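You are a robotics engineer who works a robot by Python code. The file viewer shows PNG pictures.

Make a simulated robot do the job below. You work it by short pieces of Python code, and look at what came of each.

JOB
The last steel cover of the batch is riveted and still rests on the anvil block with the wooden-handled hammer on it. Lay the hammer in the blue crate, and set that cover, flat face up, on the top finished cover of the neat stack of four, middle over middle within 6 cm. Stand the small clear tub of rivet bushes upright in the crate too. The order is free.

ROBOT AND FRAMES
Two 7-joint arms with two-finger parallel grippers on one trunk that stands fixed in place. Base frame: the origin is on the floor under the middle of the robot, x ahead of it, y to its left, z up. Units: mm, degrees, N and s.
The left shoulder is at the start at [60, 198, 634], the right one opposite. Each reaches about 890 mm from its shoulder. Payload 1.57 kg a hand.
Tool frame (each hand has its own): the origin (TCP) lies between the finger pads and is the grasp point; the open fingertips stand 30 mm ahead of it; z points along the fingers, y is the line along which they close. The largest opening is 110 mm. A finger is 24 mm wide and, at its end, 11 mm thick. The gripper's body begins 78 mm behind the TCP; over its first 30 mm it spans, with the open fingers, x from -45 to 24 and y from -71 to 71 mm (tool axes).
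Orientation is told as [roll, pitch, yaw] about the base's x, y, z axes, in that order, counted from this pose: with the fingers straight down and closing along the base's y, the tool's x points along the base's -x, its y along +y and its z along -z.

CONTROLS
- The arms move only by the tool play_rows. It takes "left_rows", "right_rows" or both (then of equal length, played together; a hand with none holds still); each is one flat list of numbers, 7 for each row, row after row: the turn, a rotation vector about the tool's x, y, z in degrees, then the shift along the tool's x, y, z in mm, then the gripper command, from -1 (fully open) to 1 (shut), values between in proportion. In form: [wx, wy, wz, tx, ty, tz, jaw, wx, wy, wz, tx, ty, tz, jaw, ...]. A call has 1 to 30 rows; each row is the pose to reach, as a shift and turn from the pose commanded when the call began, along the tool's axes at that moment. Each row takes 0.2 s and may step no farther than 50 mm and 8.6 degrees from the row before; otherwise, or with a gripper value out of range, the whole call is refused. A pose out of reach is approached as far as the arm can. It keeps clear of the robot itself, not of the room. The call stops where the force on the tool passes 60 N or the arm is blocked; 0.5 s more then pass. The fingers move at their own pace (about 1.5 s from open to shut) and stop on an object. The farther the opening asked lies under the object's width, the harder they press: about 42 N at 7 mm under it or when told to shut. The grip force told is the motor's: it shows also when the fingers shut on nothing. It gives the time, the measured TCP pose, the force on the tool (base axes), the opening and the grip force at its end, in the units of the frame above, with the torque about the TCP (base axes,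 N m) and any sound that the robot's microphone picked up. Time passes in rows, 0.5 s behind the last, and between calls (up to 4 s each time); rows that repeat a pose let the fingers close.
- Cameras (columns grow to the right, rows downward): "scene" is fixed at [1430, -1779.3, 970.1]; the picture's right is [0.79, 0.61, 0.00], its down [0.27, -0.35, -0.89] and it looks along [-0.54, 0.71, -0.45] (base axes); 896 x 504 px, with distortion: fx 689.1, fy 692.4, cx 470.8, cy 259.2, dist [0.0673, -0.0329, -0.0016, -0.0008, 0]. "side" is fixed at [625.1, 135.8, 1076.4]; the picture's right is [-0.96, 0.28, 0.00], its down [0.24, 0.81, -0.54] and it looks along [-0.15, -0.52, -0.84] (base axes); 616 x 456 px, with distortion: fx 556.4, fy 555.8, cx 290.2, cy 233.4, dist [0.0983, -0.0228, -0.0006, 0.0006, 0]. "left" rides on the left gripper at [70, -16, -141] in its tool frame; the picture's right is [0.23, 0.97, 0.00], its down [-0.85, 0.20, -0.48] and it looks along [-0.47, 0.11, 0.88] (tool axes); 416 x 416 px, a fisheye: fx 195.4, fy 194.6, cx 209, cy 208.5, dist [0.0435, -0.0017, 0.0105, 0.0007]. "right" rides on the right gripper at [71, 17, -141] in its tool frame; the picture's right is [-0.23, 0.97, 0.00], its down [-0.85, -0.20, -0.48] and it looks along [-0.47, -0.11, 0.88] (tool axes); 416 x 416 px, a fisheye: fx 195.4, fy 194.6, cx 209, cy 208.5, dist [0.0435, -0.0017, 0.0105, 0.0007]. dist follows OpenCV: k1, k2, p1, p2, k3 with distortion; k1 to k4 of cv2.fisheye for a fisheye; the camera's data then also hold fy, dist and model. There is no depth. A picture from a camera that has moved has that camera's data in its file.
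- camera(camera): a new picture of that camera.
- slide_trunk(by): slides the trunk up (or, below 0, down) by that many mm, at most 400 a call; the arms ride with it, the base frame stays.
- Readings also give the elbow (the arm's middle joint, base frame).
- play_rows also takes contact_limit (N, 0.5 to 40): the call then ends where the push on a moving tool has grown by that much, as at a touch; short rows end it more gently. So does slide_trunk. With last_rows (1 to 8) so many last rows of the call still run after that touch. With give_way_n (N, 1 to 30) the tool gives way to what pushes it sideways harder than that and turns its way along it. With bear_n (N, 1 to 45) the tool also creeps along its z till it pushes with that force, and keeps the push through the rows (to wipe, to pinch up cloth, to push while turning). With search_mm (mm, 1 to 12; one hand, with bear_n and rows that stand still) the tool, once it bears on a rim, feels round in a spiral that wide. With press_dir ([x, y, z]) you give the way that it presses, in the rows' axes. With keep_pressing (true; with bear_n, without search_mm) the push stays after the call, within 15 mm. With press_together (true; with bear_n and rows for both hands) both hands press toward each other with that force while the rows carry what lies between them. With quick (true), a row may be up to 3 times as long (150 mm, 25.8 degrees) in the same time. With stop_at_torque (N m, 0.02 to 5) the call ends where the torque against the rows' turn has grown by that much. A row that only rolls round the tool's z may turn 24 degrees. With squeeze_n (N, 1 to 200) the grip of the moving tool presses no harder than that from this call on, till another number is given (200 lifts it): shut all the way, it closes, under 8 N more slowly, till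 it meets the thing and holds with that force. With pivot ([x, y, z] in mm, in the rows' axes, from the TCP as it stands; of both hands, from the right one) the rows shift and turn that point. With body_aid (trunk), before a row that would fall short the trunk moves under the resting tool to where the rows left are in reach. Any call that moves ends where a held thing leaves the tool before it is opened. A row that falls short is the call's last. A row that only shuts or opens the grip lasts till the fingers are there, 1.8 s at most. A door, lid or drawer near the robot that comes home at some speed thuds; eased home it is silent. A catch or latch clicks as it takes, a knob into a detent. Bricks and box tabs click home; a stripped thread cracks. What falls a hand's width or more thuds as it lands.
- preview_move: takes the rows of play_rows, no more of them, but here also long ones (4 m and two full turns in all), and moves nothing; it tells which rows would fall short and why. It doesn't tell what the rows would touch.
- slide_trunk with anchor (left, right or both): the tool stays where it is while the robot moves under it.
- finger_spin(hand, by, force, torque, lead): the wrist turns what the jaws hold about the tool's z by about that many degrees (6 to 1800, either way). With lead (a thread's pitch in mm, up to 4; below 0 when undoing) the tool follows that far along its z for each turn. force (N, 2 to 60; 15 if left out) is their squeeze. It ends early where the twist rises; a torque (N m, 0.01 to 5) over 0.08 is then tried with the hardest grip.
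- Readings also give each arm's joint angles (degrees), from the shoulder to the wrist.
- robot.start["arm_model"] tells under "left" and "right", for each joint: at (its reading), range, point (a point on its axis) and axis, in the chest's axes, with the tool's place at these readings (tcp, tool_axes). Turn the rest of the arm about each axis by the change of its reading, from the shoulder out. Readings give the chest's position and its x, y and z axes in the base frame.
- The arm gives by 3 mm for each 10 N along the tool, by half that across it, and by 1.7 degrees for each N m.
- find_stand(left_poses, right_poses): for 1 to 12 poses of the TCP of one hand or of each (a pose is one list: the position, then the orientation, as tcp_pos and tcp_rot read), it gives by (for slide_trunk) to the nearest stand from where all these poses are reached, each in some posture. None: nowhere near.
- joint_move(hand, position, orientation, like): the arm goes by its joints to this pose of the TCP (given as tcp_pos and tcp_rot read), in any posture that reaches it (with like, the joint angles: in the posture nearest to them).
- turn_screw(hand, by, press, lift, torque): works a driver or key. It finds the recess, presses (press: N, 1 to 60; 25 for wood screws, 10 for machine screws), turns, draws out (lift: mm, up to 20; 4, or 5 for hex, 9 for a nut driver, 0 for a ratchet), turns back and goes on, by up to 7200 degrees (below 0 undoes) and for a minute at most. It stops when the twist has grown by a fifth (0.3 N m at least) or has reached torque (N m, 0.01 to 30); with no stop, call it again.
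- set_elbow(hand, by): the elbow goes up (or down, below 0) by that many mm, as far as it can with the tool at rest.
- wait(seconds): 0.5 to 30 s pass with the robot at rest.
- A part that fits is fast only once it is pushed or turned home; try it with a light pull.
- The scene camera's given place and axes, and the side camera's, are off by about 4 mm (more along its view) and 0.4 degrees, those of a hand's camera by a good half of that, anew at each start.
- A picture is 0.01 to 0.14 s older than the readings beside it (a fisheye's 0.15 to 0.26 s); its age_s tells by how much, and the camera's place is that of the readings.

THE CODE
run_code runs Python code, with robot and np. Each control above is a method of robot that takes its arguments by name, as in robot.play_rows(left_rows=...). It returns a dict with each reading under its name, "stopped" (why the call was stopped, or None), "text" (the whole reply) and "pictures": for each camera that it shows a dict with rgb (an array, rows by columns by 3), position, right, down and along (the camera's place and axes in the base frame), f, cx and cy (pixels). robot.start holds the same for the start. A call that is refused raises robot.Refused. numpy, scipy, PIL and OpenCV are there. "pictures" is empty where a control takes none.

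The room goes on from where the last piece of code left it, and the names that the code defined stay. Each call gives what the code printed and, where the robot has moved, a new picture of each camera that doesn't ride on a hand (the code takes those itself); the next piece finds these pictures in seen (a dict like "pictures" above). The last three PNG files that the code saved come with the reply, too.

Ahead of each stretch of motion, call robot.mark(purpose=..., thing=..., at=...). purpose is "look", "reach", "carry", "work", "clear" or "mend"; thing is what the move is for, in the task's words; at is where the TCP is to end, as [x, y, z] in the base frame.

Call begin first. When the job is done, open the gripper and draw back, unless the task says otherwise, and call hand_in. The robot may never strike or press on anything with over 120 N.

Request:
begin()

```text
The code runs in /workdir/runs/start0.
time_s: 0.0
left_tcp_pos: [461.2, -6.1, 438.9]
left_tcp_rot: [0.1, 0.1, 0.0]
left_contact_force: [0.1, -0.4, 0.1]
left_torque: [0.02, 0.01, 0.03]
left_finger_gap: 110.0
left_finger_force: 0.1
left_joint angles: [-44.0, 40.2, -20.4, 104.1, -6.5, 47.0, 31.9]
left_elbow: [230.2, 134.6, 882.8]
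right_tcp_pos: [185.0, -578.0, 412.3]
right_tcp_rot: [0.1, 0.2, 0.0]
right_contact_force: [-0.2, -0.3, 0.0]
right_torque: [0.0, 0.0, -0.01]
right_finger_gap: 110.2
right_finger_force: 0.0
right_joint angles: [67.2, 6.2, -3.1, 116.7, -10.2, 38.6, -63.2]
right_elbow: [86.1, -359.8, 894.6]
trunk travel left (down, up): [-82.0, 508.0]
chest position: [1.5, -1.5, 634.1]
chest axes: [[1.0, 0.0002, -0.001], [-0.0002, 1.0, 0.0014], [0.001, -0.0014, 1.0]]
at 0 s; pictures: scene, side
```

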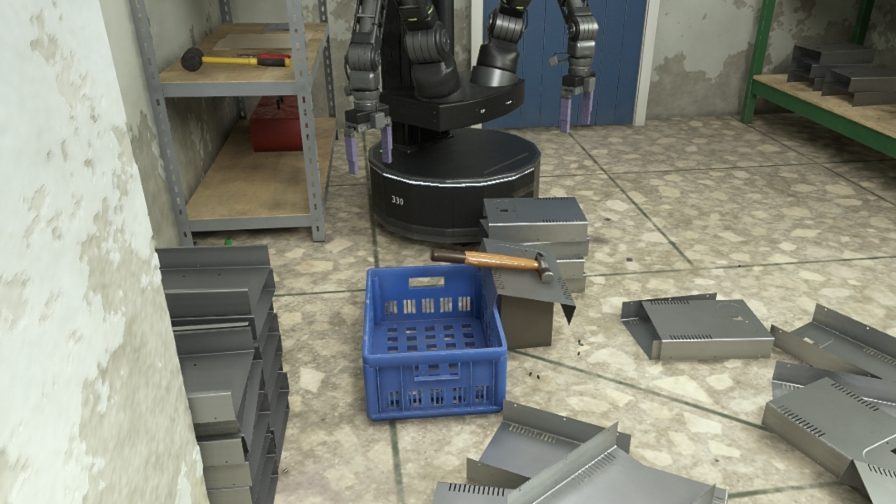

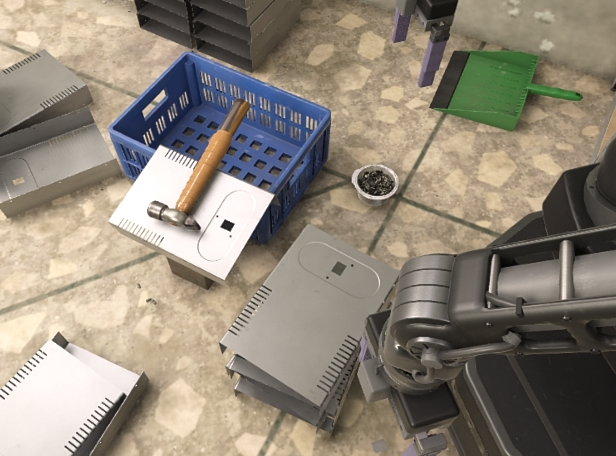

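```python
import cv2, json
from PIL import Image
print(robot.start.keys())
print(robot.start['arm_model'])
P={}
for c in ['scene','side','left','right']:
    r=robot.camera(camera=c)
    P[c]=r['pictures'][c]
    print(c,{k:(v if k!='rgb' else v.shape) for k,v in P[c].items()})
def up(img,s): return cv2.resize(img,None,fx=s,fy=s,interpolation=cv2.INTER_CUBIC)
Image.fromarray(up(P['side']['rgb'],2.5)).save('side.png')
Image.fromarray(np.hstack([up(P['left']['rgb'],2),up(P['right']['rgb'],2)])).save('hands.png')
Image.fromarray(up(P['scene']['rgb'][160:440,330:660],4)).save('scene.png')
```

```text
dict_keys(['stopped', 'text', 'time_s', 'left_tcp_pos', 'left_tcp_rot', 'left_contact_force', 'left_torque', 'left_finger_gap', 'left_finger_force', 'left_joint angles', 'left_elbow', 'right_tcp_pos', 'right_tcp_rot', 'right_contact_force', 'right_torque', 'right_finger_gap', 'right_finger_force', 'right_joint angles', 'right_elbow', 'trunk travel left (down, up)', 'chest position', 'chest axes', 'pictures', 'arm_model'])
{'left': {'at': [-44.04, 40.17, -20.45, 104.14, -6.47, 47.03, 31.89], 'range': [[-129.0, 129.0], [-84.0, 118.0], [-147.0, 147.0], [2.0, 147.0], [-164.0, 164.0], [-81.0, 81.0], [-172.0, 172.0]], 'point': [[59.5, 144.1, -150.5], [59.4, 199.3, 0.0], [102.1, 184.7, 80.6], [229.3, 134.8, 251.3], [318.8, 83.8, 204.6], [460.5, -4.5, 49.6], [460.6, -4.6, -20.4]], 'axis': [[-0.001, 0.3442, 0.9389], [0.6954, 0.6749, -0.2467], [-0.4628, 0.158, -0.8723], [0.4596, 0.8842, -0.0837], [-0.622, 0.3877, 0.6803], [0.5281, 0.8492, -0.001], [-0.001, 0.0018, 1.0]], 'slides': [False, False, False, False, False, False, False], 'tcp': [460.7, -4.9, -193.4], 'tool_axes': [[-1.0, -0.0002, -0.001], [-0.0002, 1.0, -0.0018], [0.001, -0.0018, -1.0]]}, 'right': {'at': [67.16, 6.17, -3.1, 116.69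, -10.2, 38.63, -63.25], 'range': [[-129.0, 129.0], [-84.0, 118.0], [-147.0, 147.0], [2.0, 147.0], [-164.0, 164.0], [-81.0, 81.0], [-172.0, 172.0]], 'point': [[59.5, -142.8, -150.1], [59.4, -197.5, 0.6], [63.1, -237.5, 83.8], [84.0, -361.2, 262.8], [121.0, -448.7, 201.4], [185.2, -576.0, 23.8], [185.3, -576.2, -46.3]], 'axis': [[0.001, 0.3416, -0.9399], [0.9215, 0.3648, 0.1335], [0.0408, -0.4327, 0.9006], [0.941, 0.3196, 0.1109], [0.2818, -0.5588, -0.78], [0.893, 0.4501, 0.0001], [0.001, -0.0018, -1.0]], 'slides': [False, False, False, False, False, False, False], 'tcp': [185.4, -576.5, -219.3], 'tool_axes': [[-1.0, 0.0001, -0.001], [0.0001, 1.0, -0.0018], [0.001, -0.0018, -1.0]]}}
scene {'position': array([ 1430. , -1779.3,   970.1]), 'right': array([0.7932, 0.6089, 0.    ]), 'down': array([ 0.2722, -0.3546, -0.8945]), 'along': array([-0.5447,  0.7096, -0.447 ]), 'f': 689.1, 'cx': 470.8, 'cy': 259.2, 'fy': 692.4, 'dist': array([ 0.0673, -0.0329, -0.0016, -0.0008,  0.    ]), 'model': 'radial', 'age_s': 0.064, 'rgb': (504, 896, 3)}
side {'position': array([ 625.1,  135.8, 1076.4]), 'right': array([-0.9603,  0.2789,  0.    ]), 'down': array([ 0.2351,  0.8096, -0.5378]), 'along': array([-0.15  , -0.5164, -0.8431]), 'f': 556.4, 'cx': 290.2, 'cy': 233.4, 'fy': 555.8, 'dist': array([ 0.0983, -0.0228, -0.0006,  0.0006,  0.    ]), 'model': 'radial', 'age_s': 0.073, 'rgb': (456, 616, 3)}
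left {'position': array([392.2, -23.1, 578.6]), 'right': array([-0.227 ,  0.9739,  0.0016]), 'down': array([0.856 , 0.1987, 0.4772]), 'along': array([ 0.4645,  0.1096, -0.8788]), 'f': 195.4, 'cx': 209.0, 'cy': 208.5, 'fy': 194.6, 'dist': array([ 0.0435, -0.0017,  0.0105,  0.0007]), 'model': 'fisheye', 'age_s': 0.188, 'rgb': (416, 416, 3)}
right {'position': array([ 115.5, -561. ,  551.9]), 'right': array([0.2268, 0.974 , 0.0011]), 'down': array([ 0.8555, -0.1997,  0.4777]), 'along': array([ 0.4655, -0.1075, -0.8785]), 'f': 195.4, 'cx': 209.0, 'cy': 208.5, 'fy': 194.6, 'dist': array([ 0.0435, -0.0017,  0.0105,  0.0007]), 'model': 'fisheye', 'age_s': 0.235, 'rgb': (416, 416, 3)}
at 0 s; pictures: side.png, hands.png, scene.png
```

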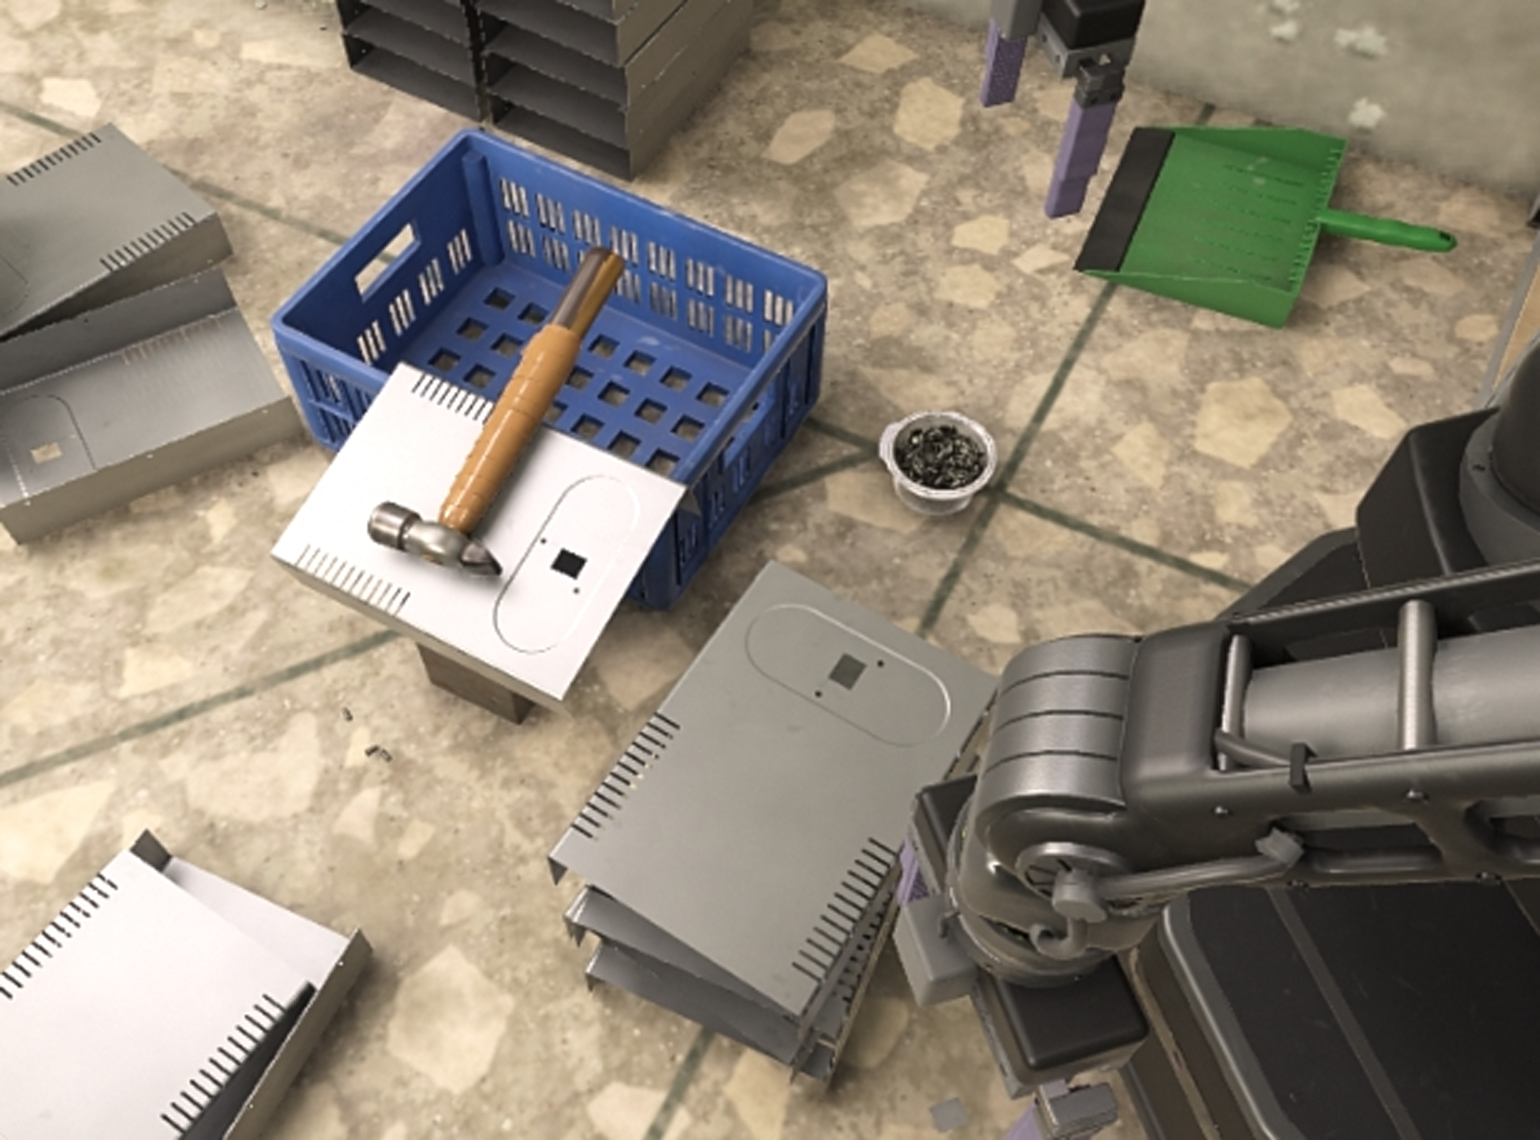

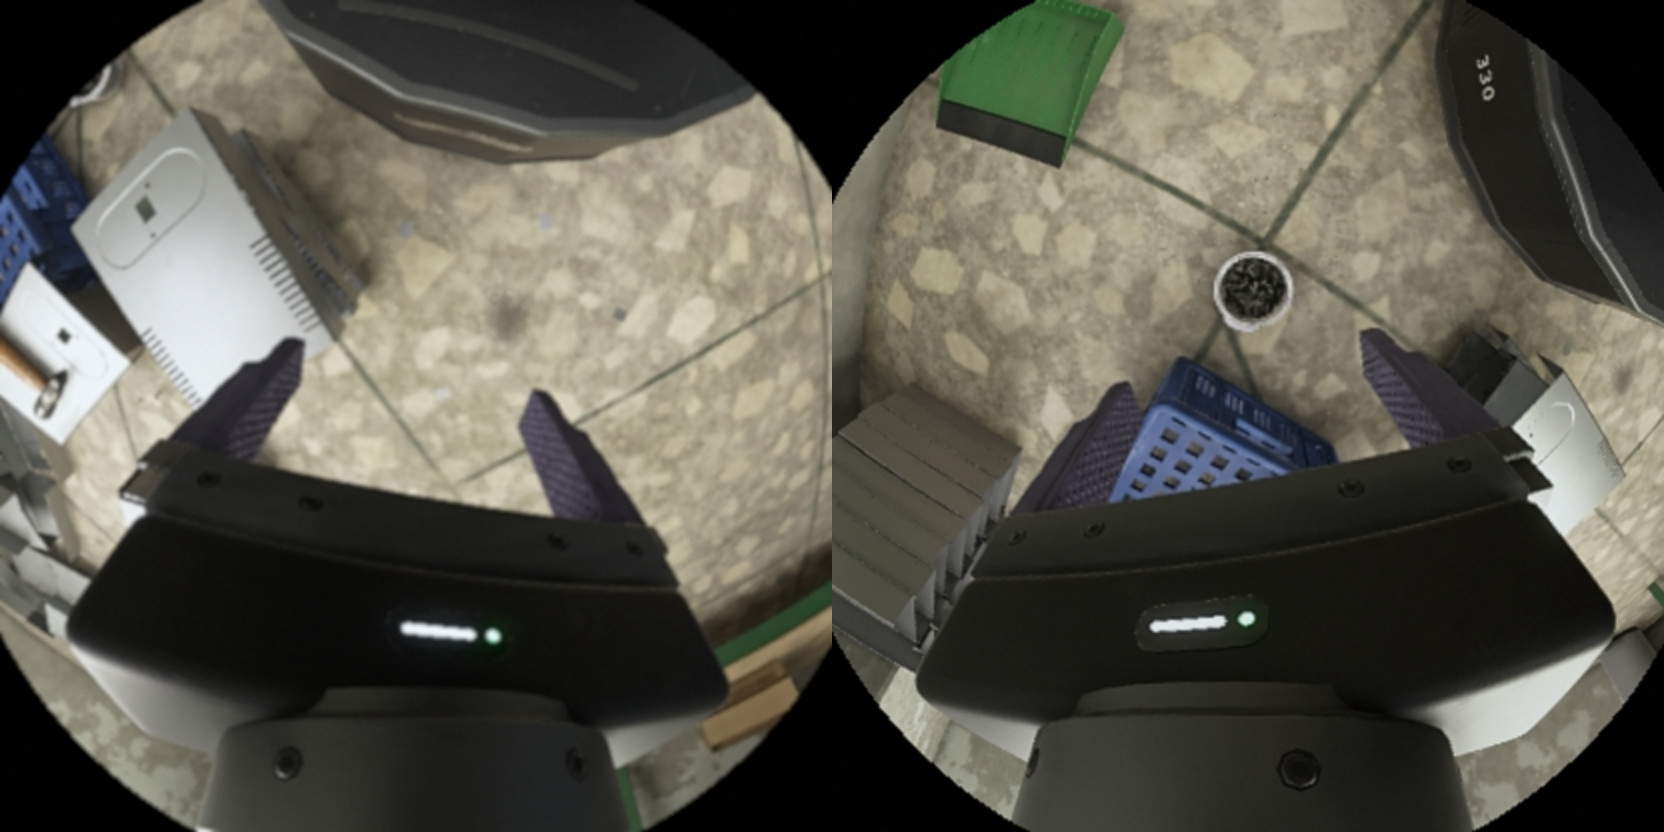

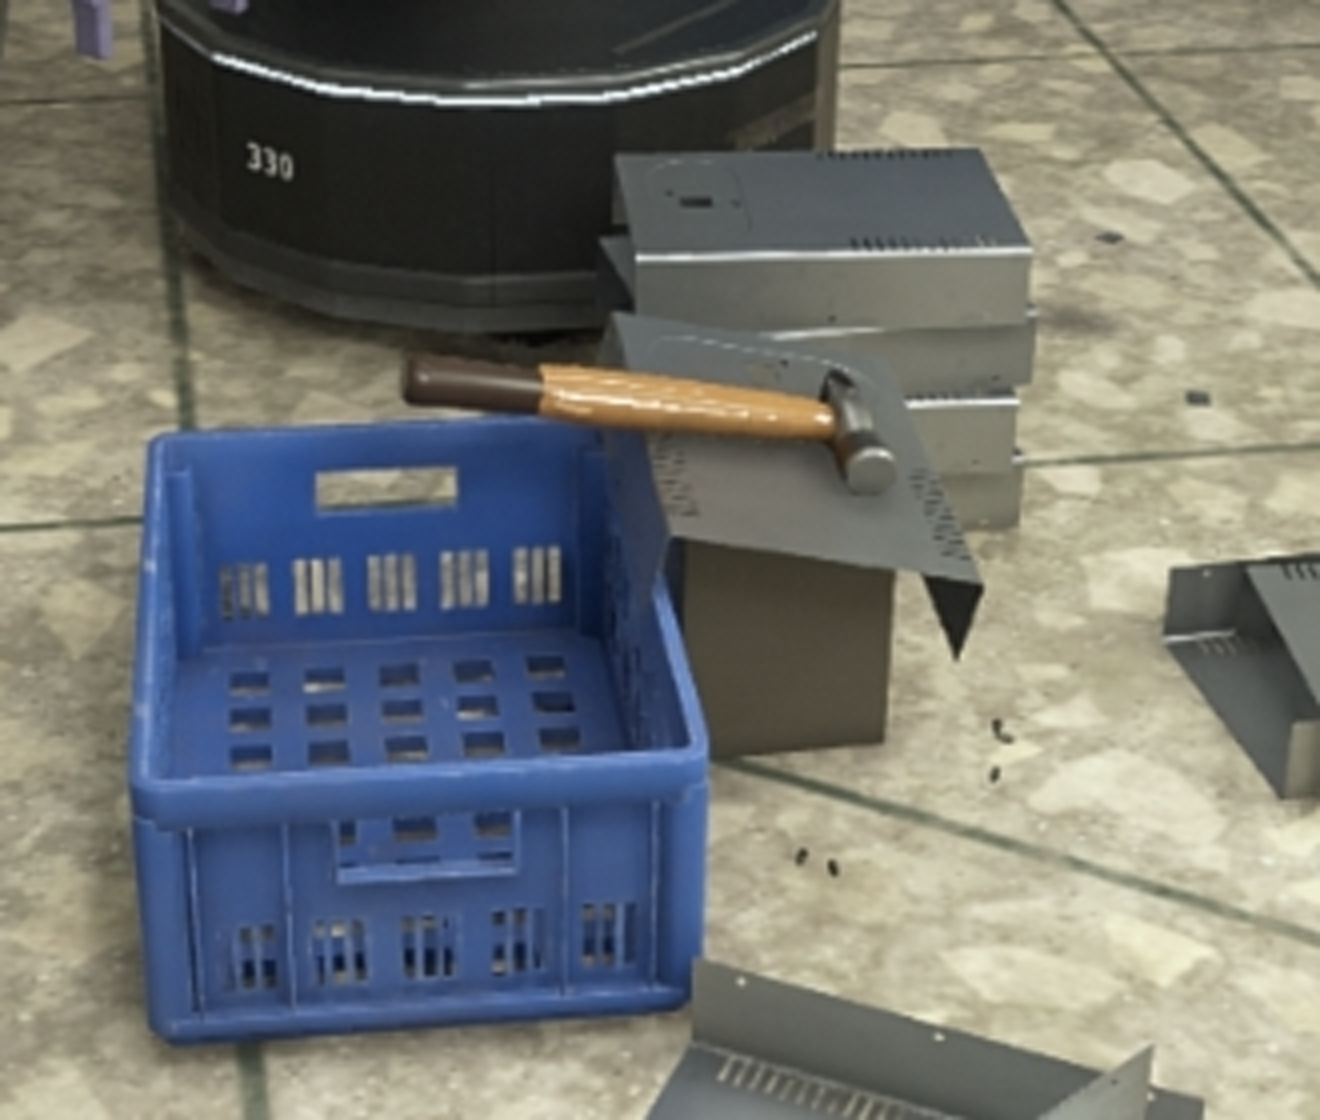

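```python
from scipy.spatial.transform import Rotation as Rot
np.set_printoptions(precision=1,suppress=True)
def Kof(p): return np.array([[p['f'],0,p['cx']],[0,p['fy'],p['cy']],[0,0,1.]])
def Rof(p):
    R=np.array([p['right'],p['down'],p['along']],float).T
    u,s,v=np.linalg.svd(R); return u@v
def ray(p,uv):
    a=np.array(uv,float).reshape(1,1,2)
    if p['model']=='fisheye': n=cv2.fisheye.undistortPoints(a,Kof(p),np.array(p['dist'],float))
    else: n=cv2.undistortPoints(a,Kof(p),np.array(p['dist'],float))
    d=Rof(p)@np.array([n[0,0,0],n[0,0,1],1]); return np.array(p['position'],float),d/np.linalg.norm(d)
def proj(p,X):
    X=np.array(X,float).reshape(-1,3); c=(X-p['position'])@Rof(p)
    if p['model']=='fisheye':
        r=np.hypot(c[:,0],c[:,1]); th=np.arctan2(r,c[:,2]); k=p['dist']
        td=th*(1+k[0]*th**2+k[1]*th**4+k[2]*th**6+k[3]*th**8)
        return np.stack([p['f']*td*c[:,0]/r+p['cx'],p['fy']*td*c[:,1]/r+p['cy']],1)
    return cv2.projectPoints(c,np.zeros(3),np.zeros(3),Kof(p),np.array(p['dist'],float))[0].reshape(-1,2)
def onz(p,uv,z):
    o,d=ray(p,uv); return o+d*(z-o[2])/d[2]
def tri(*obs):
    A=np.zeros((3,3));b=np.zeros(3);rs=[ray(p,uv) for p,uv in obs]
    for o,d in rs:
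        M=np.eye(3)-np.outer(d,d);A+=M;b+=M@o
    X=np.linalg.solve(A,b)
    return X,np.array([np.linalg.norm(np.cross(X-o,d)) for o,d in rs])
sd=lambda u,v:(P['side'],((u+.5)/2.5-.5,(v+.5)/2.5-.5))
sc=lambda u,v:(P['scene'],((u+.5)/4-.5+330,(v+.5)/4-.5+160))
lf=lambda u,v:(P['left'],((u+.5)/2-.5,(v+.5)/2-.5))
rt=lambda u,v:(P['right'],((u-832+.5)/2-.5,(v+.5)/2-.5))
pts={
'cA':[sd(402,362),sc(670,537)],
'cB':[sd(272,553),sc(983,586),lf(62,443)],
'cC':[sd(562,698),sc(872,355),lf(131,361)],
'cD':[sd(686,487),sc(613,313),lf(29,264)],
's1':[sd(770,561),sc(637,256),lf(73,230)],
's2':[sd(549,856),sc(1031,250)],
's3':[sd(806,1016),sc(979,149)],
's4':[sc(615,156),lf(191,109)],
'k1':[sd(470,127),sc(135,785)],
'k2':[sd(272,322),sc(706,757)],
'k3':[sd(826,275),sc(153,437)],
'hend':[sd(609,255),sc(410,380)],
'hmid':[sd(560,332),sc(542,390)],
'hneck':[sd(453,524),sc(835,420)],
'hface':[sd(374,520),sc(871,470)],
'hpeen':[sd(500,570),sc(835,374)],
'tub':[sd(941,455),rt(1254,290)],
}
T={}
for k,o in pts.items():
    T[k],e=tri(*o); print(k,T[k],e)
for a,b in [('cA','cB'),('cB','cC'),('cC','cD'),('cD','cA'),('s1','s2'),('s2','s3'),('s3','s4'),('s4','s1'),('k1','k2'),('k1','k3'),('hend','hneck'),('hface','hpeen')]:
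    print(a,b,np.linalg.norm(T[a]-T[b]))
def crop(p,x0,y0,x1,y1,s,name=None):
    im=up(p['rgb'][y0:y1,x0:x1],s)
    if name: Image.fromarray(im).save(name)
    return im
crop(P['scene'],420,225,590,355,8,'a.png');crop(P['side'],90,80,300,300,6,'b.png')
Image.fromarray(np.hstack([crop(P['side'],340,150,410,220,10),crop(P['right'],176,110,246,180,10)])).save('c.png')
```

```text
cA [ 661.9 -676.5  211.4] [3.6 3.6]
cB [ 792.2 -546.   165.9] [3.5 5.4 4.5]
cC [ 602.  -351.8  181.3] [ 5.4 10.2  5.9]
cD [ 478.2 -478.7  223. ] [1.  6.5 7. ]
s1 [ 436.3 -396.4  223.4] [0.9 5.7 5.7]
s2 [ 637.4 -221.3  222. ] [3.9 3.9]
s3 [511.8 -77.9 220.8] [1.3 1.3]
s4 [ 312.1 -255.2  221.1] [4.9 4.9]
k1 [ 553.2 -989.8  171.7] [2.4 2.4]
k2 [ 764.9 -790.2  169.1] [2. 2.]
k3 [ 285.  -711.4  170.1] [1.6 1.6]
hend [ 483.2 -693.3  263.3] [0.2 0.2]
hmid [ 537.3 -636.2  250. ] [1.4 1.4]
hneck [ 654.8 -501.8  213.4] [0.5 0.5]
hface [ 706.  -530.9  206. ] [5.9 5.9]
hpeen [ 626.3 -451.8  215.1] [2.6 2.6]
tub [ 205.6 -578.3   40.4] [3.2 3.2]
cA cB 189.9941006205544
cB cC 272.2724235278837
cC cD 182.0487885262847
cD cA 270.2071369003384
s1 s2 266.5914720535004
s2 s3 190.63086362095794
s3 s4 267.08627272405613
s4 s1 188.0961370645968
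k1 k2 291.01663713638345
k1 k3 386.5762783493563
hend hneck 261.92599940713956
hface hpeen 112.70273487437504
at 0 s; pictures: a.png, b.png, c.png
```

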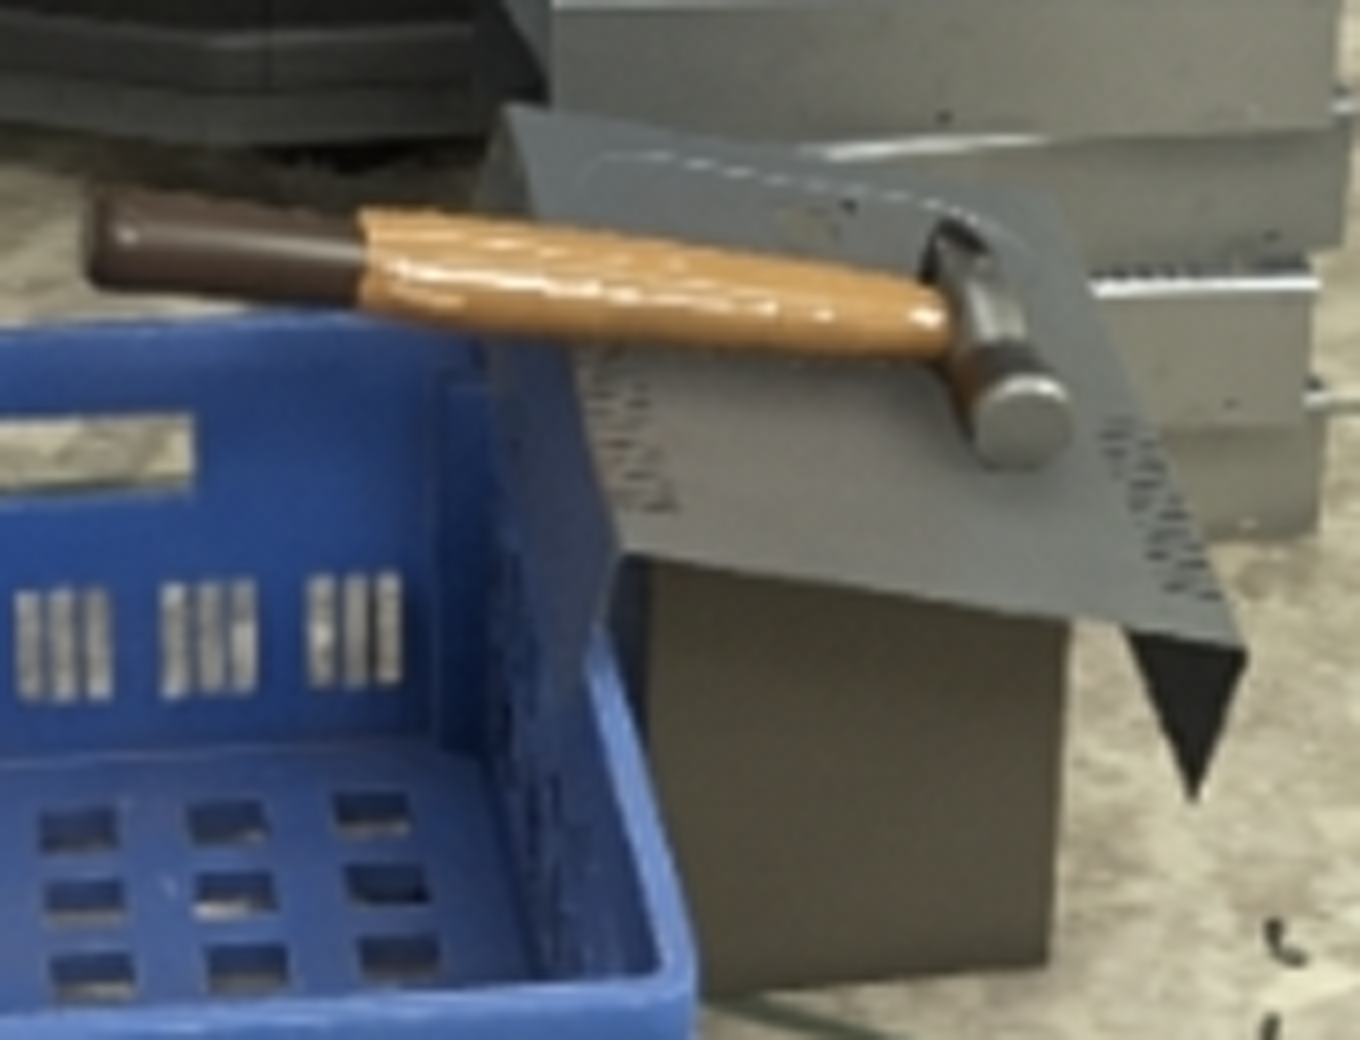

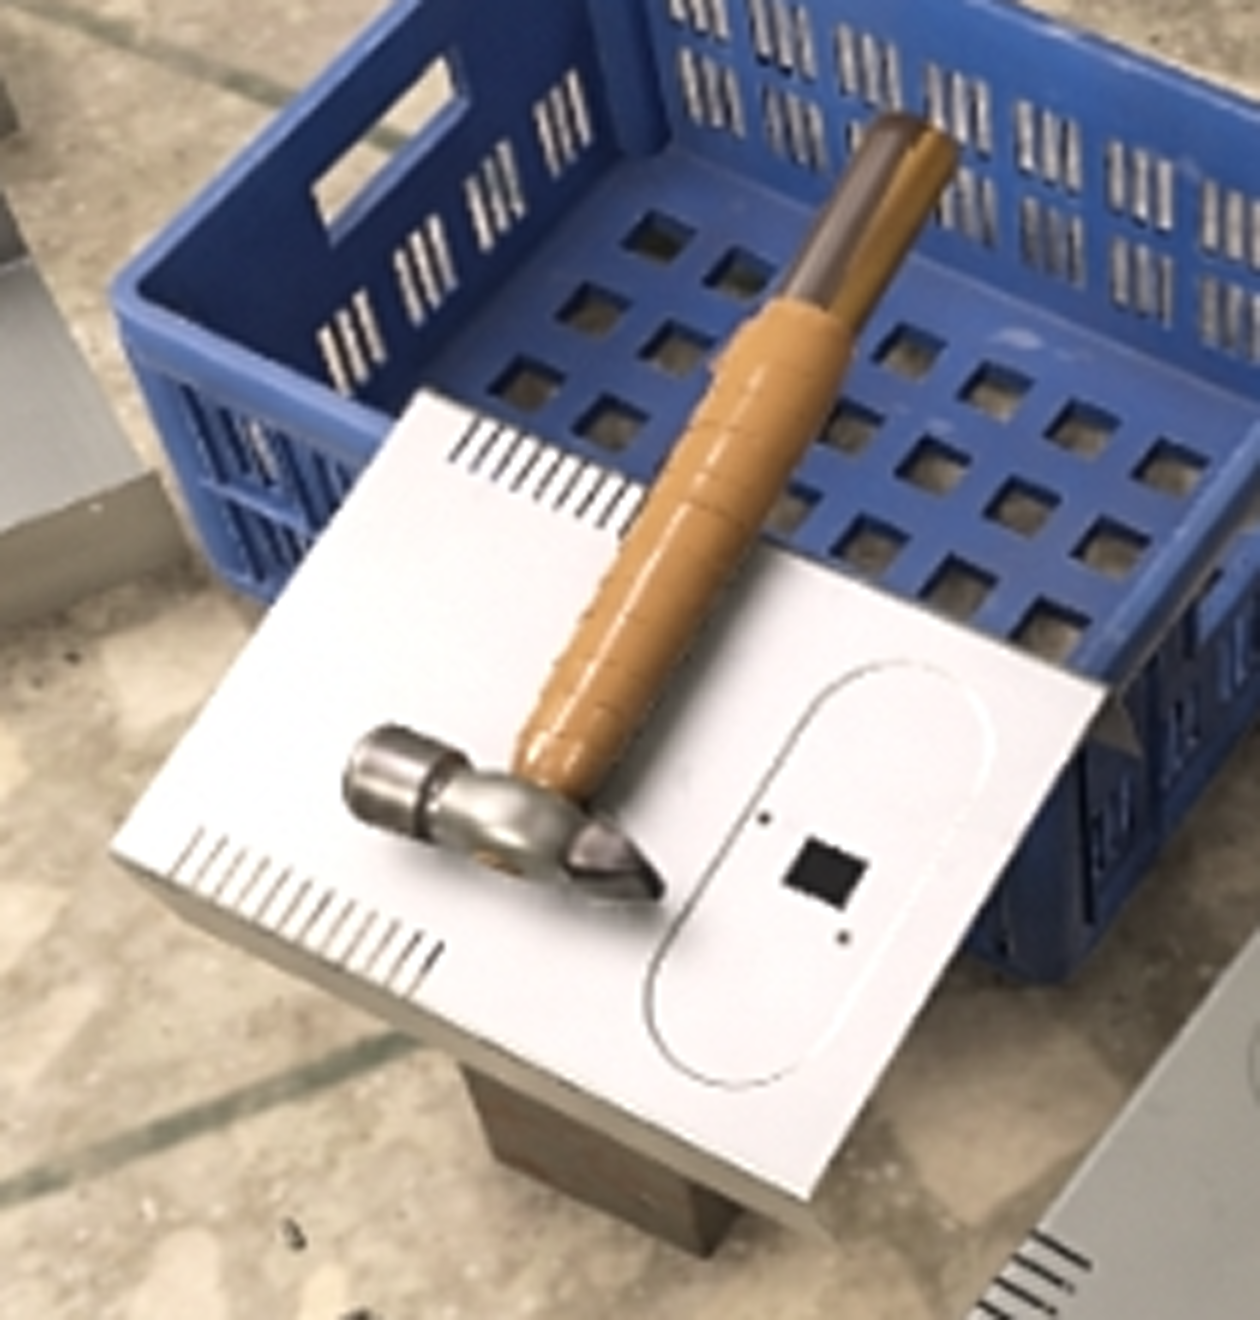

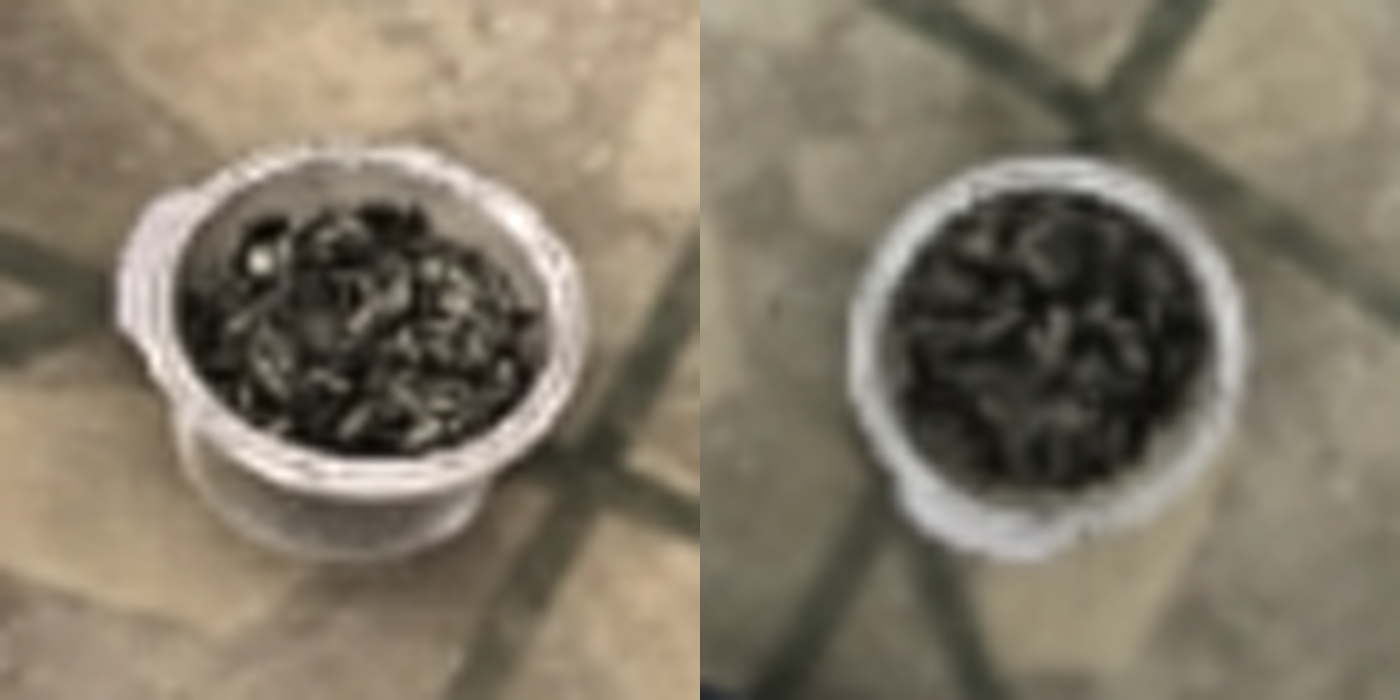

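```python
def avgpic(c,n=6):
    ps=[robot.camera(camera=c)['pictures'][c] for i in range(n)]
    p=dict(ps[-1]); p['rgb']=np.mean([q['rgb'].astype(float) for q in ps],0).round().astype(np.uint8); return p
for c in P: P[c]=avgpic(c)
def ortho(p,z,x0,x1,y0,y1,res=1.0):
    # image: columns = -y ... rows = -x  (x up, y left)
    xs=np.arange(x1,x0,-res); ys=np.arange(y1,y0,-res)
    X,Y=np.meshgrid(xs,ys,indexing='ij')
    uv=proj(p,np.stack([X.ravel(),Y.ravel(),np.full(X.size,z)],1)).reshape(X.shape+(2,)).astype(np.float32)
    return cv2.remap(p['rgb'],uv[...,0],uv[...,1],cv2.INTER_CUBIC)
ims=[ortho(P[c],0,-200,1100,-1100,300,2) for c in ['scene','side','left','right']]
Image.fromarray(np.vstack([np.hstack(ims[:2]),np.hstack(ims[2:])])).save('a.png')
crop(P['scene'],330,70,610,190,6,'b.png')
crop(P['side'],200,210,420,450,6,'c.png')
print(robot.camera(camera='side')['time_s'])
```

```text
Traceback (most recent call last):
  File "code3", line 16, in <module>
    print(robot.camera(camera='side')['time_s'])
          ~~~~~~~~~~~~~~~~~~~~~~~~~~~^^^^^^^^^^
KeyError: 'time_s'
at 0 s; pictures: a.png, b.png, c.png
```

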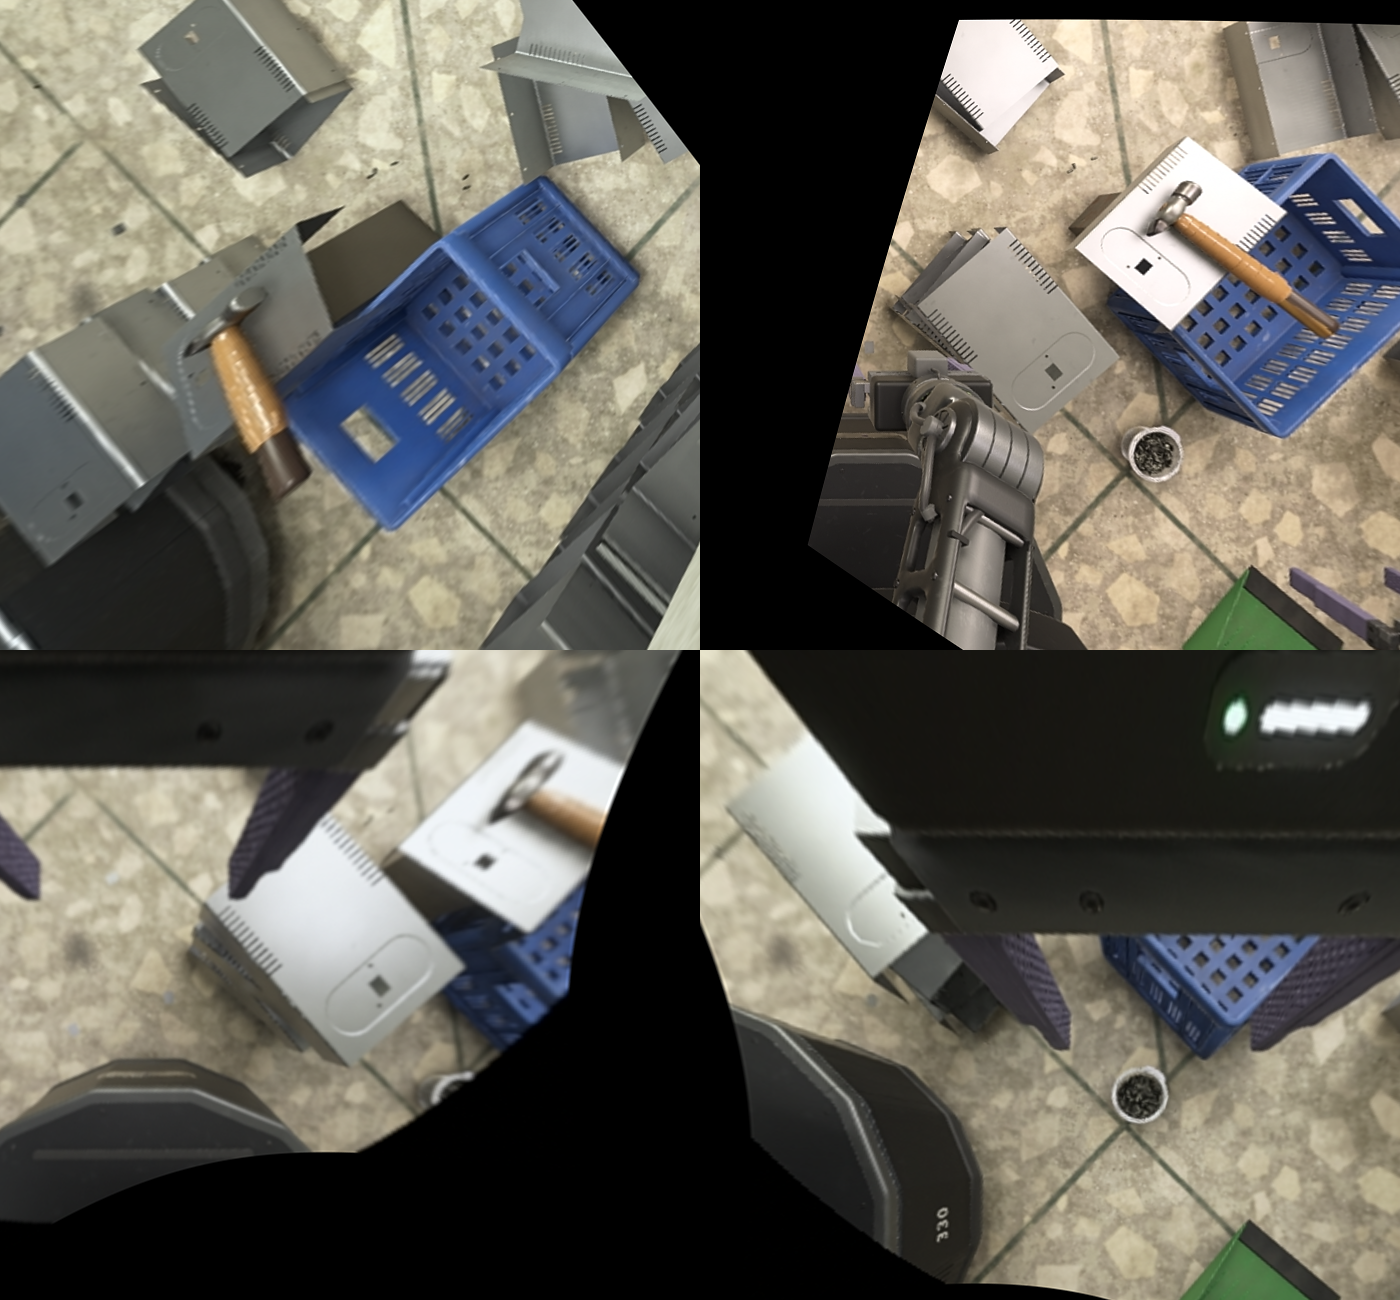

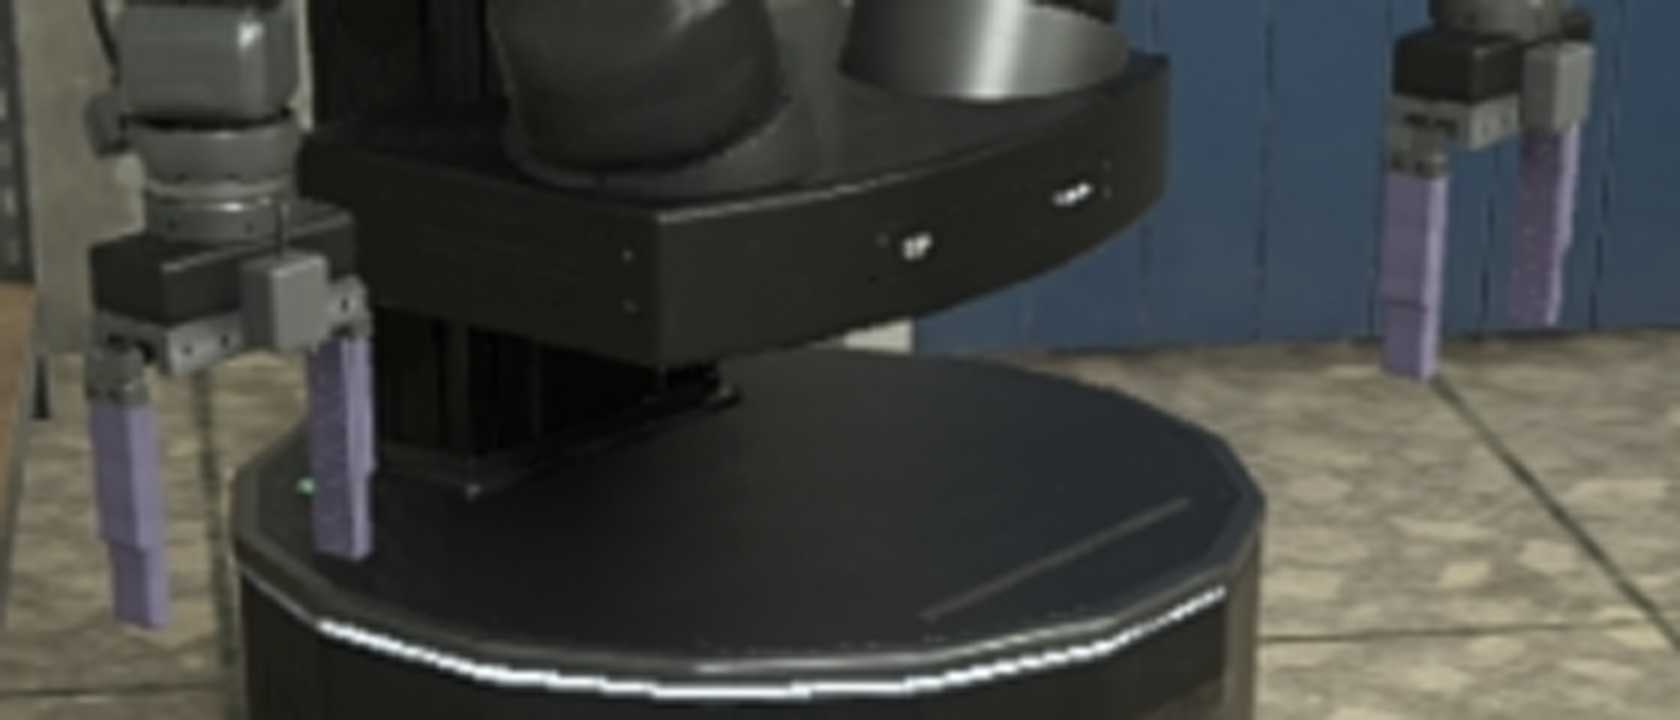

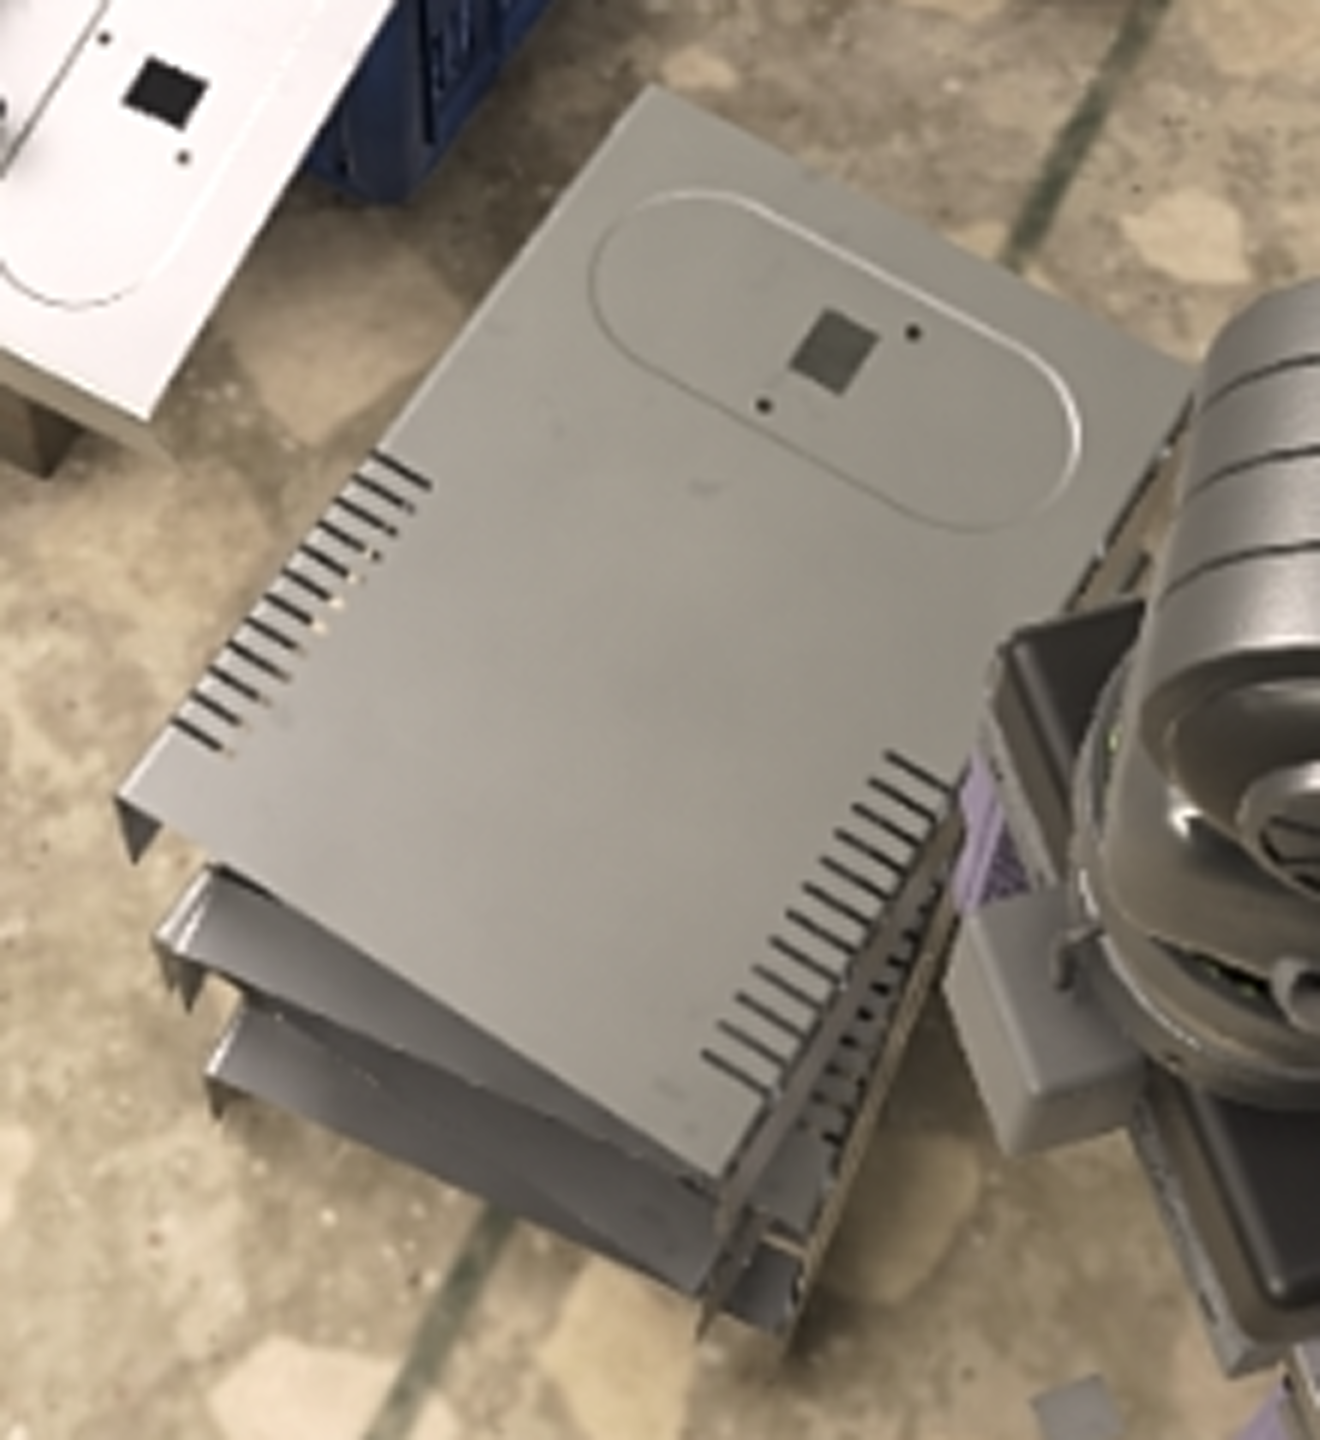

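```python
from scipy.optimize import least_squares
cams=['scene','side','left','right']
O={c:ortho(P[c],0,-200,1100,-1100,300,2) for c in cams}
def prep(im):
    g=cv2.cvtColor(im,cv2.COLOR_RGB2GRAY).astype(np.float32)
    return cv2.GaussianBlur(g,(0,0),1.5)-cv2.GaussianBlur(g,(0,0),12)
G={c:prep(O[c]) for c in cams}
M=[]
h=22;s=12
for i,a in enumerate(cams):
  for b in cams[i+1:]:
    n=0
    for r in range(h+s,650-h-s,20):
      for q in range(h+s,700-h-s,20):
        if O[a][r-h:r+h+1,q-h:q+h+1].max(2).min()<45 or O[b][r-h:r+h+1,q-h:q+h+1].max(2).min()<45: continue
        t=G[a][r-h:r+h+1,q-h:q+h+1]; w=G[b][r-h-s:r+h+s+1,q-h-s:q+h+s+1]
        m=cv2.matchTemplate(w,t,cv2.TM_CCOEFF_NORMED); _,mx,_,(j,k)=cv2.minMaxLoc(m)
        if mx>0.86 and 0<j<2*s and 0<k<2*s:
            H=np.array([[m[k,j-1]+m[k,j+1]-2*mx,(m[k+1,j+1]+m[k-1,j-1]-m[k+1,j-1]-m[k-1,j+1])/4],[0,m[k-1,j]+m[k+1,j]-2*mx]]);H[1,0]=H[0,1]
            ev=np.linalg.eigvalsh(-H)
            if ev[0]<0.012: continue
            d=-np.linalg.solve(H,[(m[k,j+1]-m[k,j-1])/2,(m[k+1,j]-m[k-1,j])/2])
            Xa=np.array([1100-2*r,300-2*q,0.]);Xb=np.array([1100-2*(r+k+d[1]-s),300-2*(q+j+d[0]-s),0.])
            M.append((a,b,proj(P[a],Xa)[0],proj(P[b],Xb)[0],Xa,Xb-Xa));n+=1
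    dd=np.array([m[5] for m in M if m[0]==a and m[1]==b])
    print(a,b,n,dd.mean(0) if n else '',dd.std(0) if n else '')
R0=np.array([[-1,0,0],[0,1,0],[0,0,-1.]])
def rpy2R(r): return Rot.from_euler('xyz',r,degrees=True).as_matrix()@R0
def R2rpy(R): return Rot.from_matrix(R@R0.T).as_euler('xyz',degrees=True)
def draw(p,box,s,polys,col=(255,0,0)):
    x0,y0,x1,y1=box; im=crop(p,x0,y0,x1,y1,s).copy()
    for X in polys:
        uv=(proj(p,X)-[x0,y0]+.5)*s-.5
        if len(uv)==1: cv2.circle(im,tuple(int(round(a)) for a in uv[0]),3,col,-1)
        else: cv2.polylines(im,[np.round(uv*16).astype(np.int32)],False,col,1,cv2.LINE_AA,4)
    return im
def tips(pos,rot,gap=110):
    R=rpy2R(rot);out=[]
    for sg in (-1,1):
        out.append(np.array([[x,sg*(gap/2+y),30] for x,y in [(-12,0),(12,0),(12,11),(-12,11),(-12,0)]])@R.T+pos)
    return out
S=robot.start
tr=tips(S['right_tcp_pos'],S['right_tcp_rot']);tl=tips(S['left_tcp_pos'],S['left_tcp_rot'])
Image.fromarray(np.hstack([draw(P['scene'],(340,130,400,190),9,tr),draw(P['scene'],(545,90,605,150),9,tl),draw(P['side'],(385,30,445,90),9,tr)])).save('a.png')
Image.fromarray(np.hstack([draw(P['left'],(110,140,310,260),4,tl),draw(P['right'],(110,140,310,260),4,tr)])).save('b.png')
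```

```text
scene side 61 [7.  3.4 0. ] [1.6 2.2 0. ]
scene left 32 [ 0.8 13.6  0. ] [1.5 0.9 0. ]
scene right 72 [-2.   5.3  0. ] [1.4 1.2 0. ]
side left 7 [0.5 5.7 0. ] [2.8 1.1 0. ]
side right 87 [-8.2  3.7  0. ] [1.7 1.1 0. ]
left right 22 [-5.9 -6.   0. ] [2.1 1.7 0. ]
at 0 s; pictures: a.png, b.png
```

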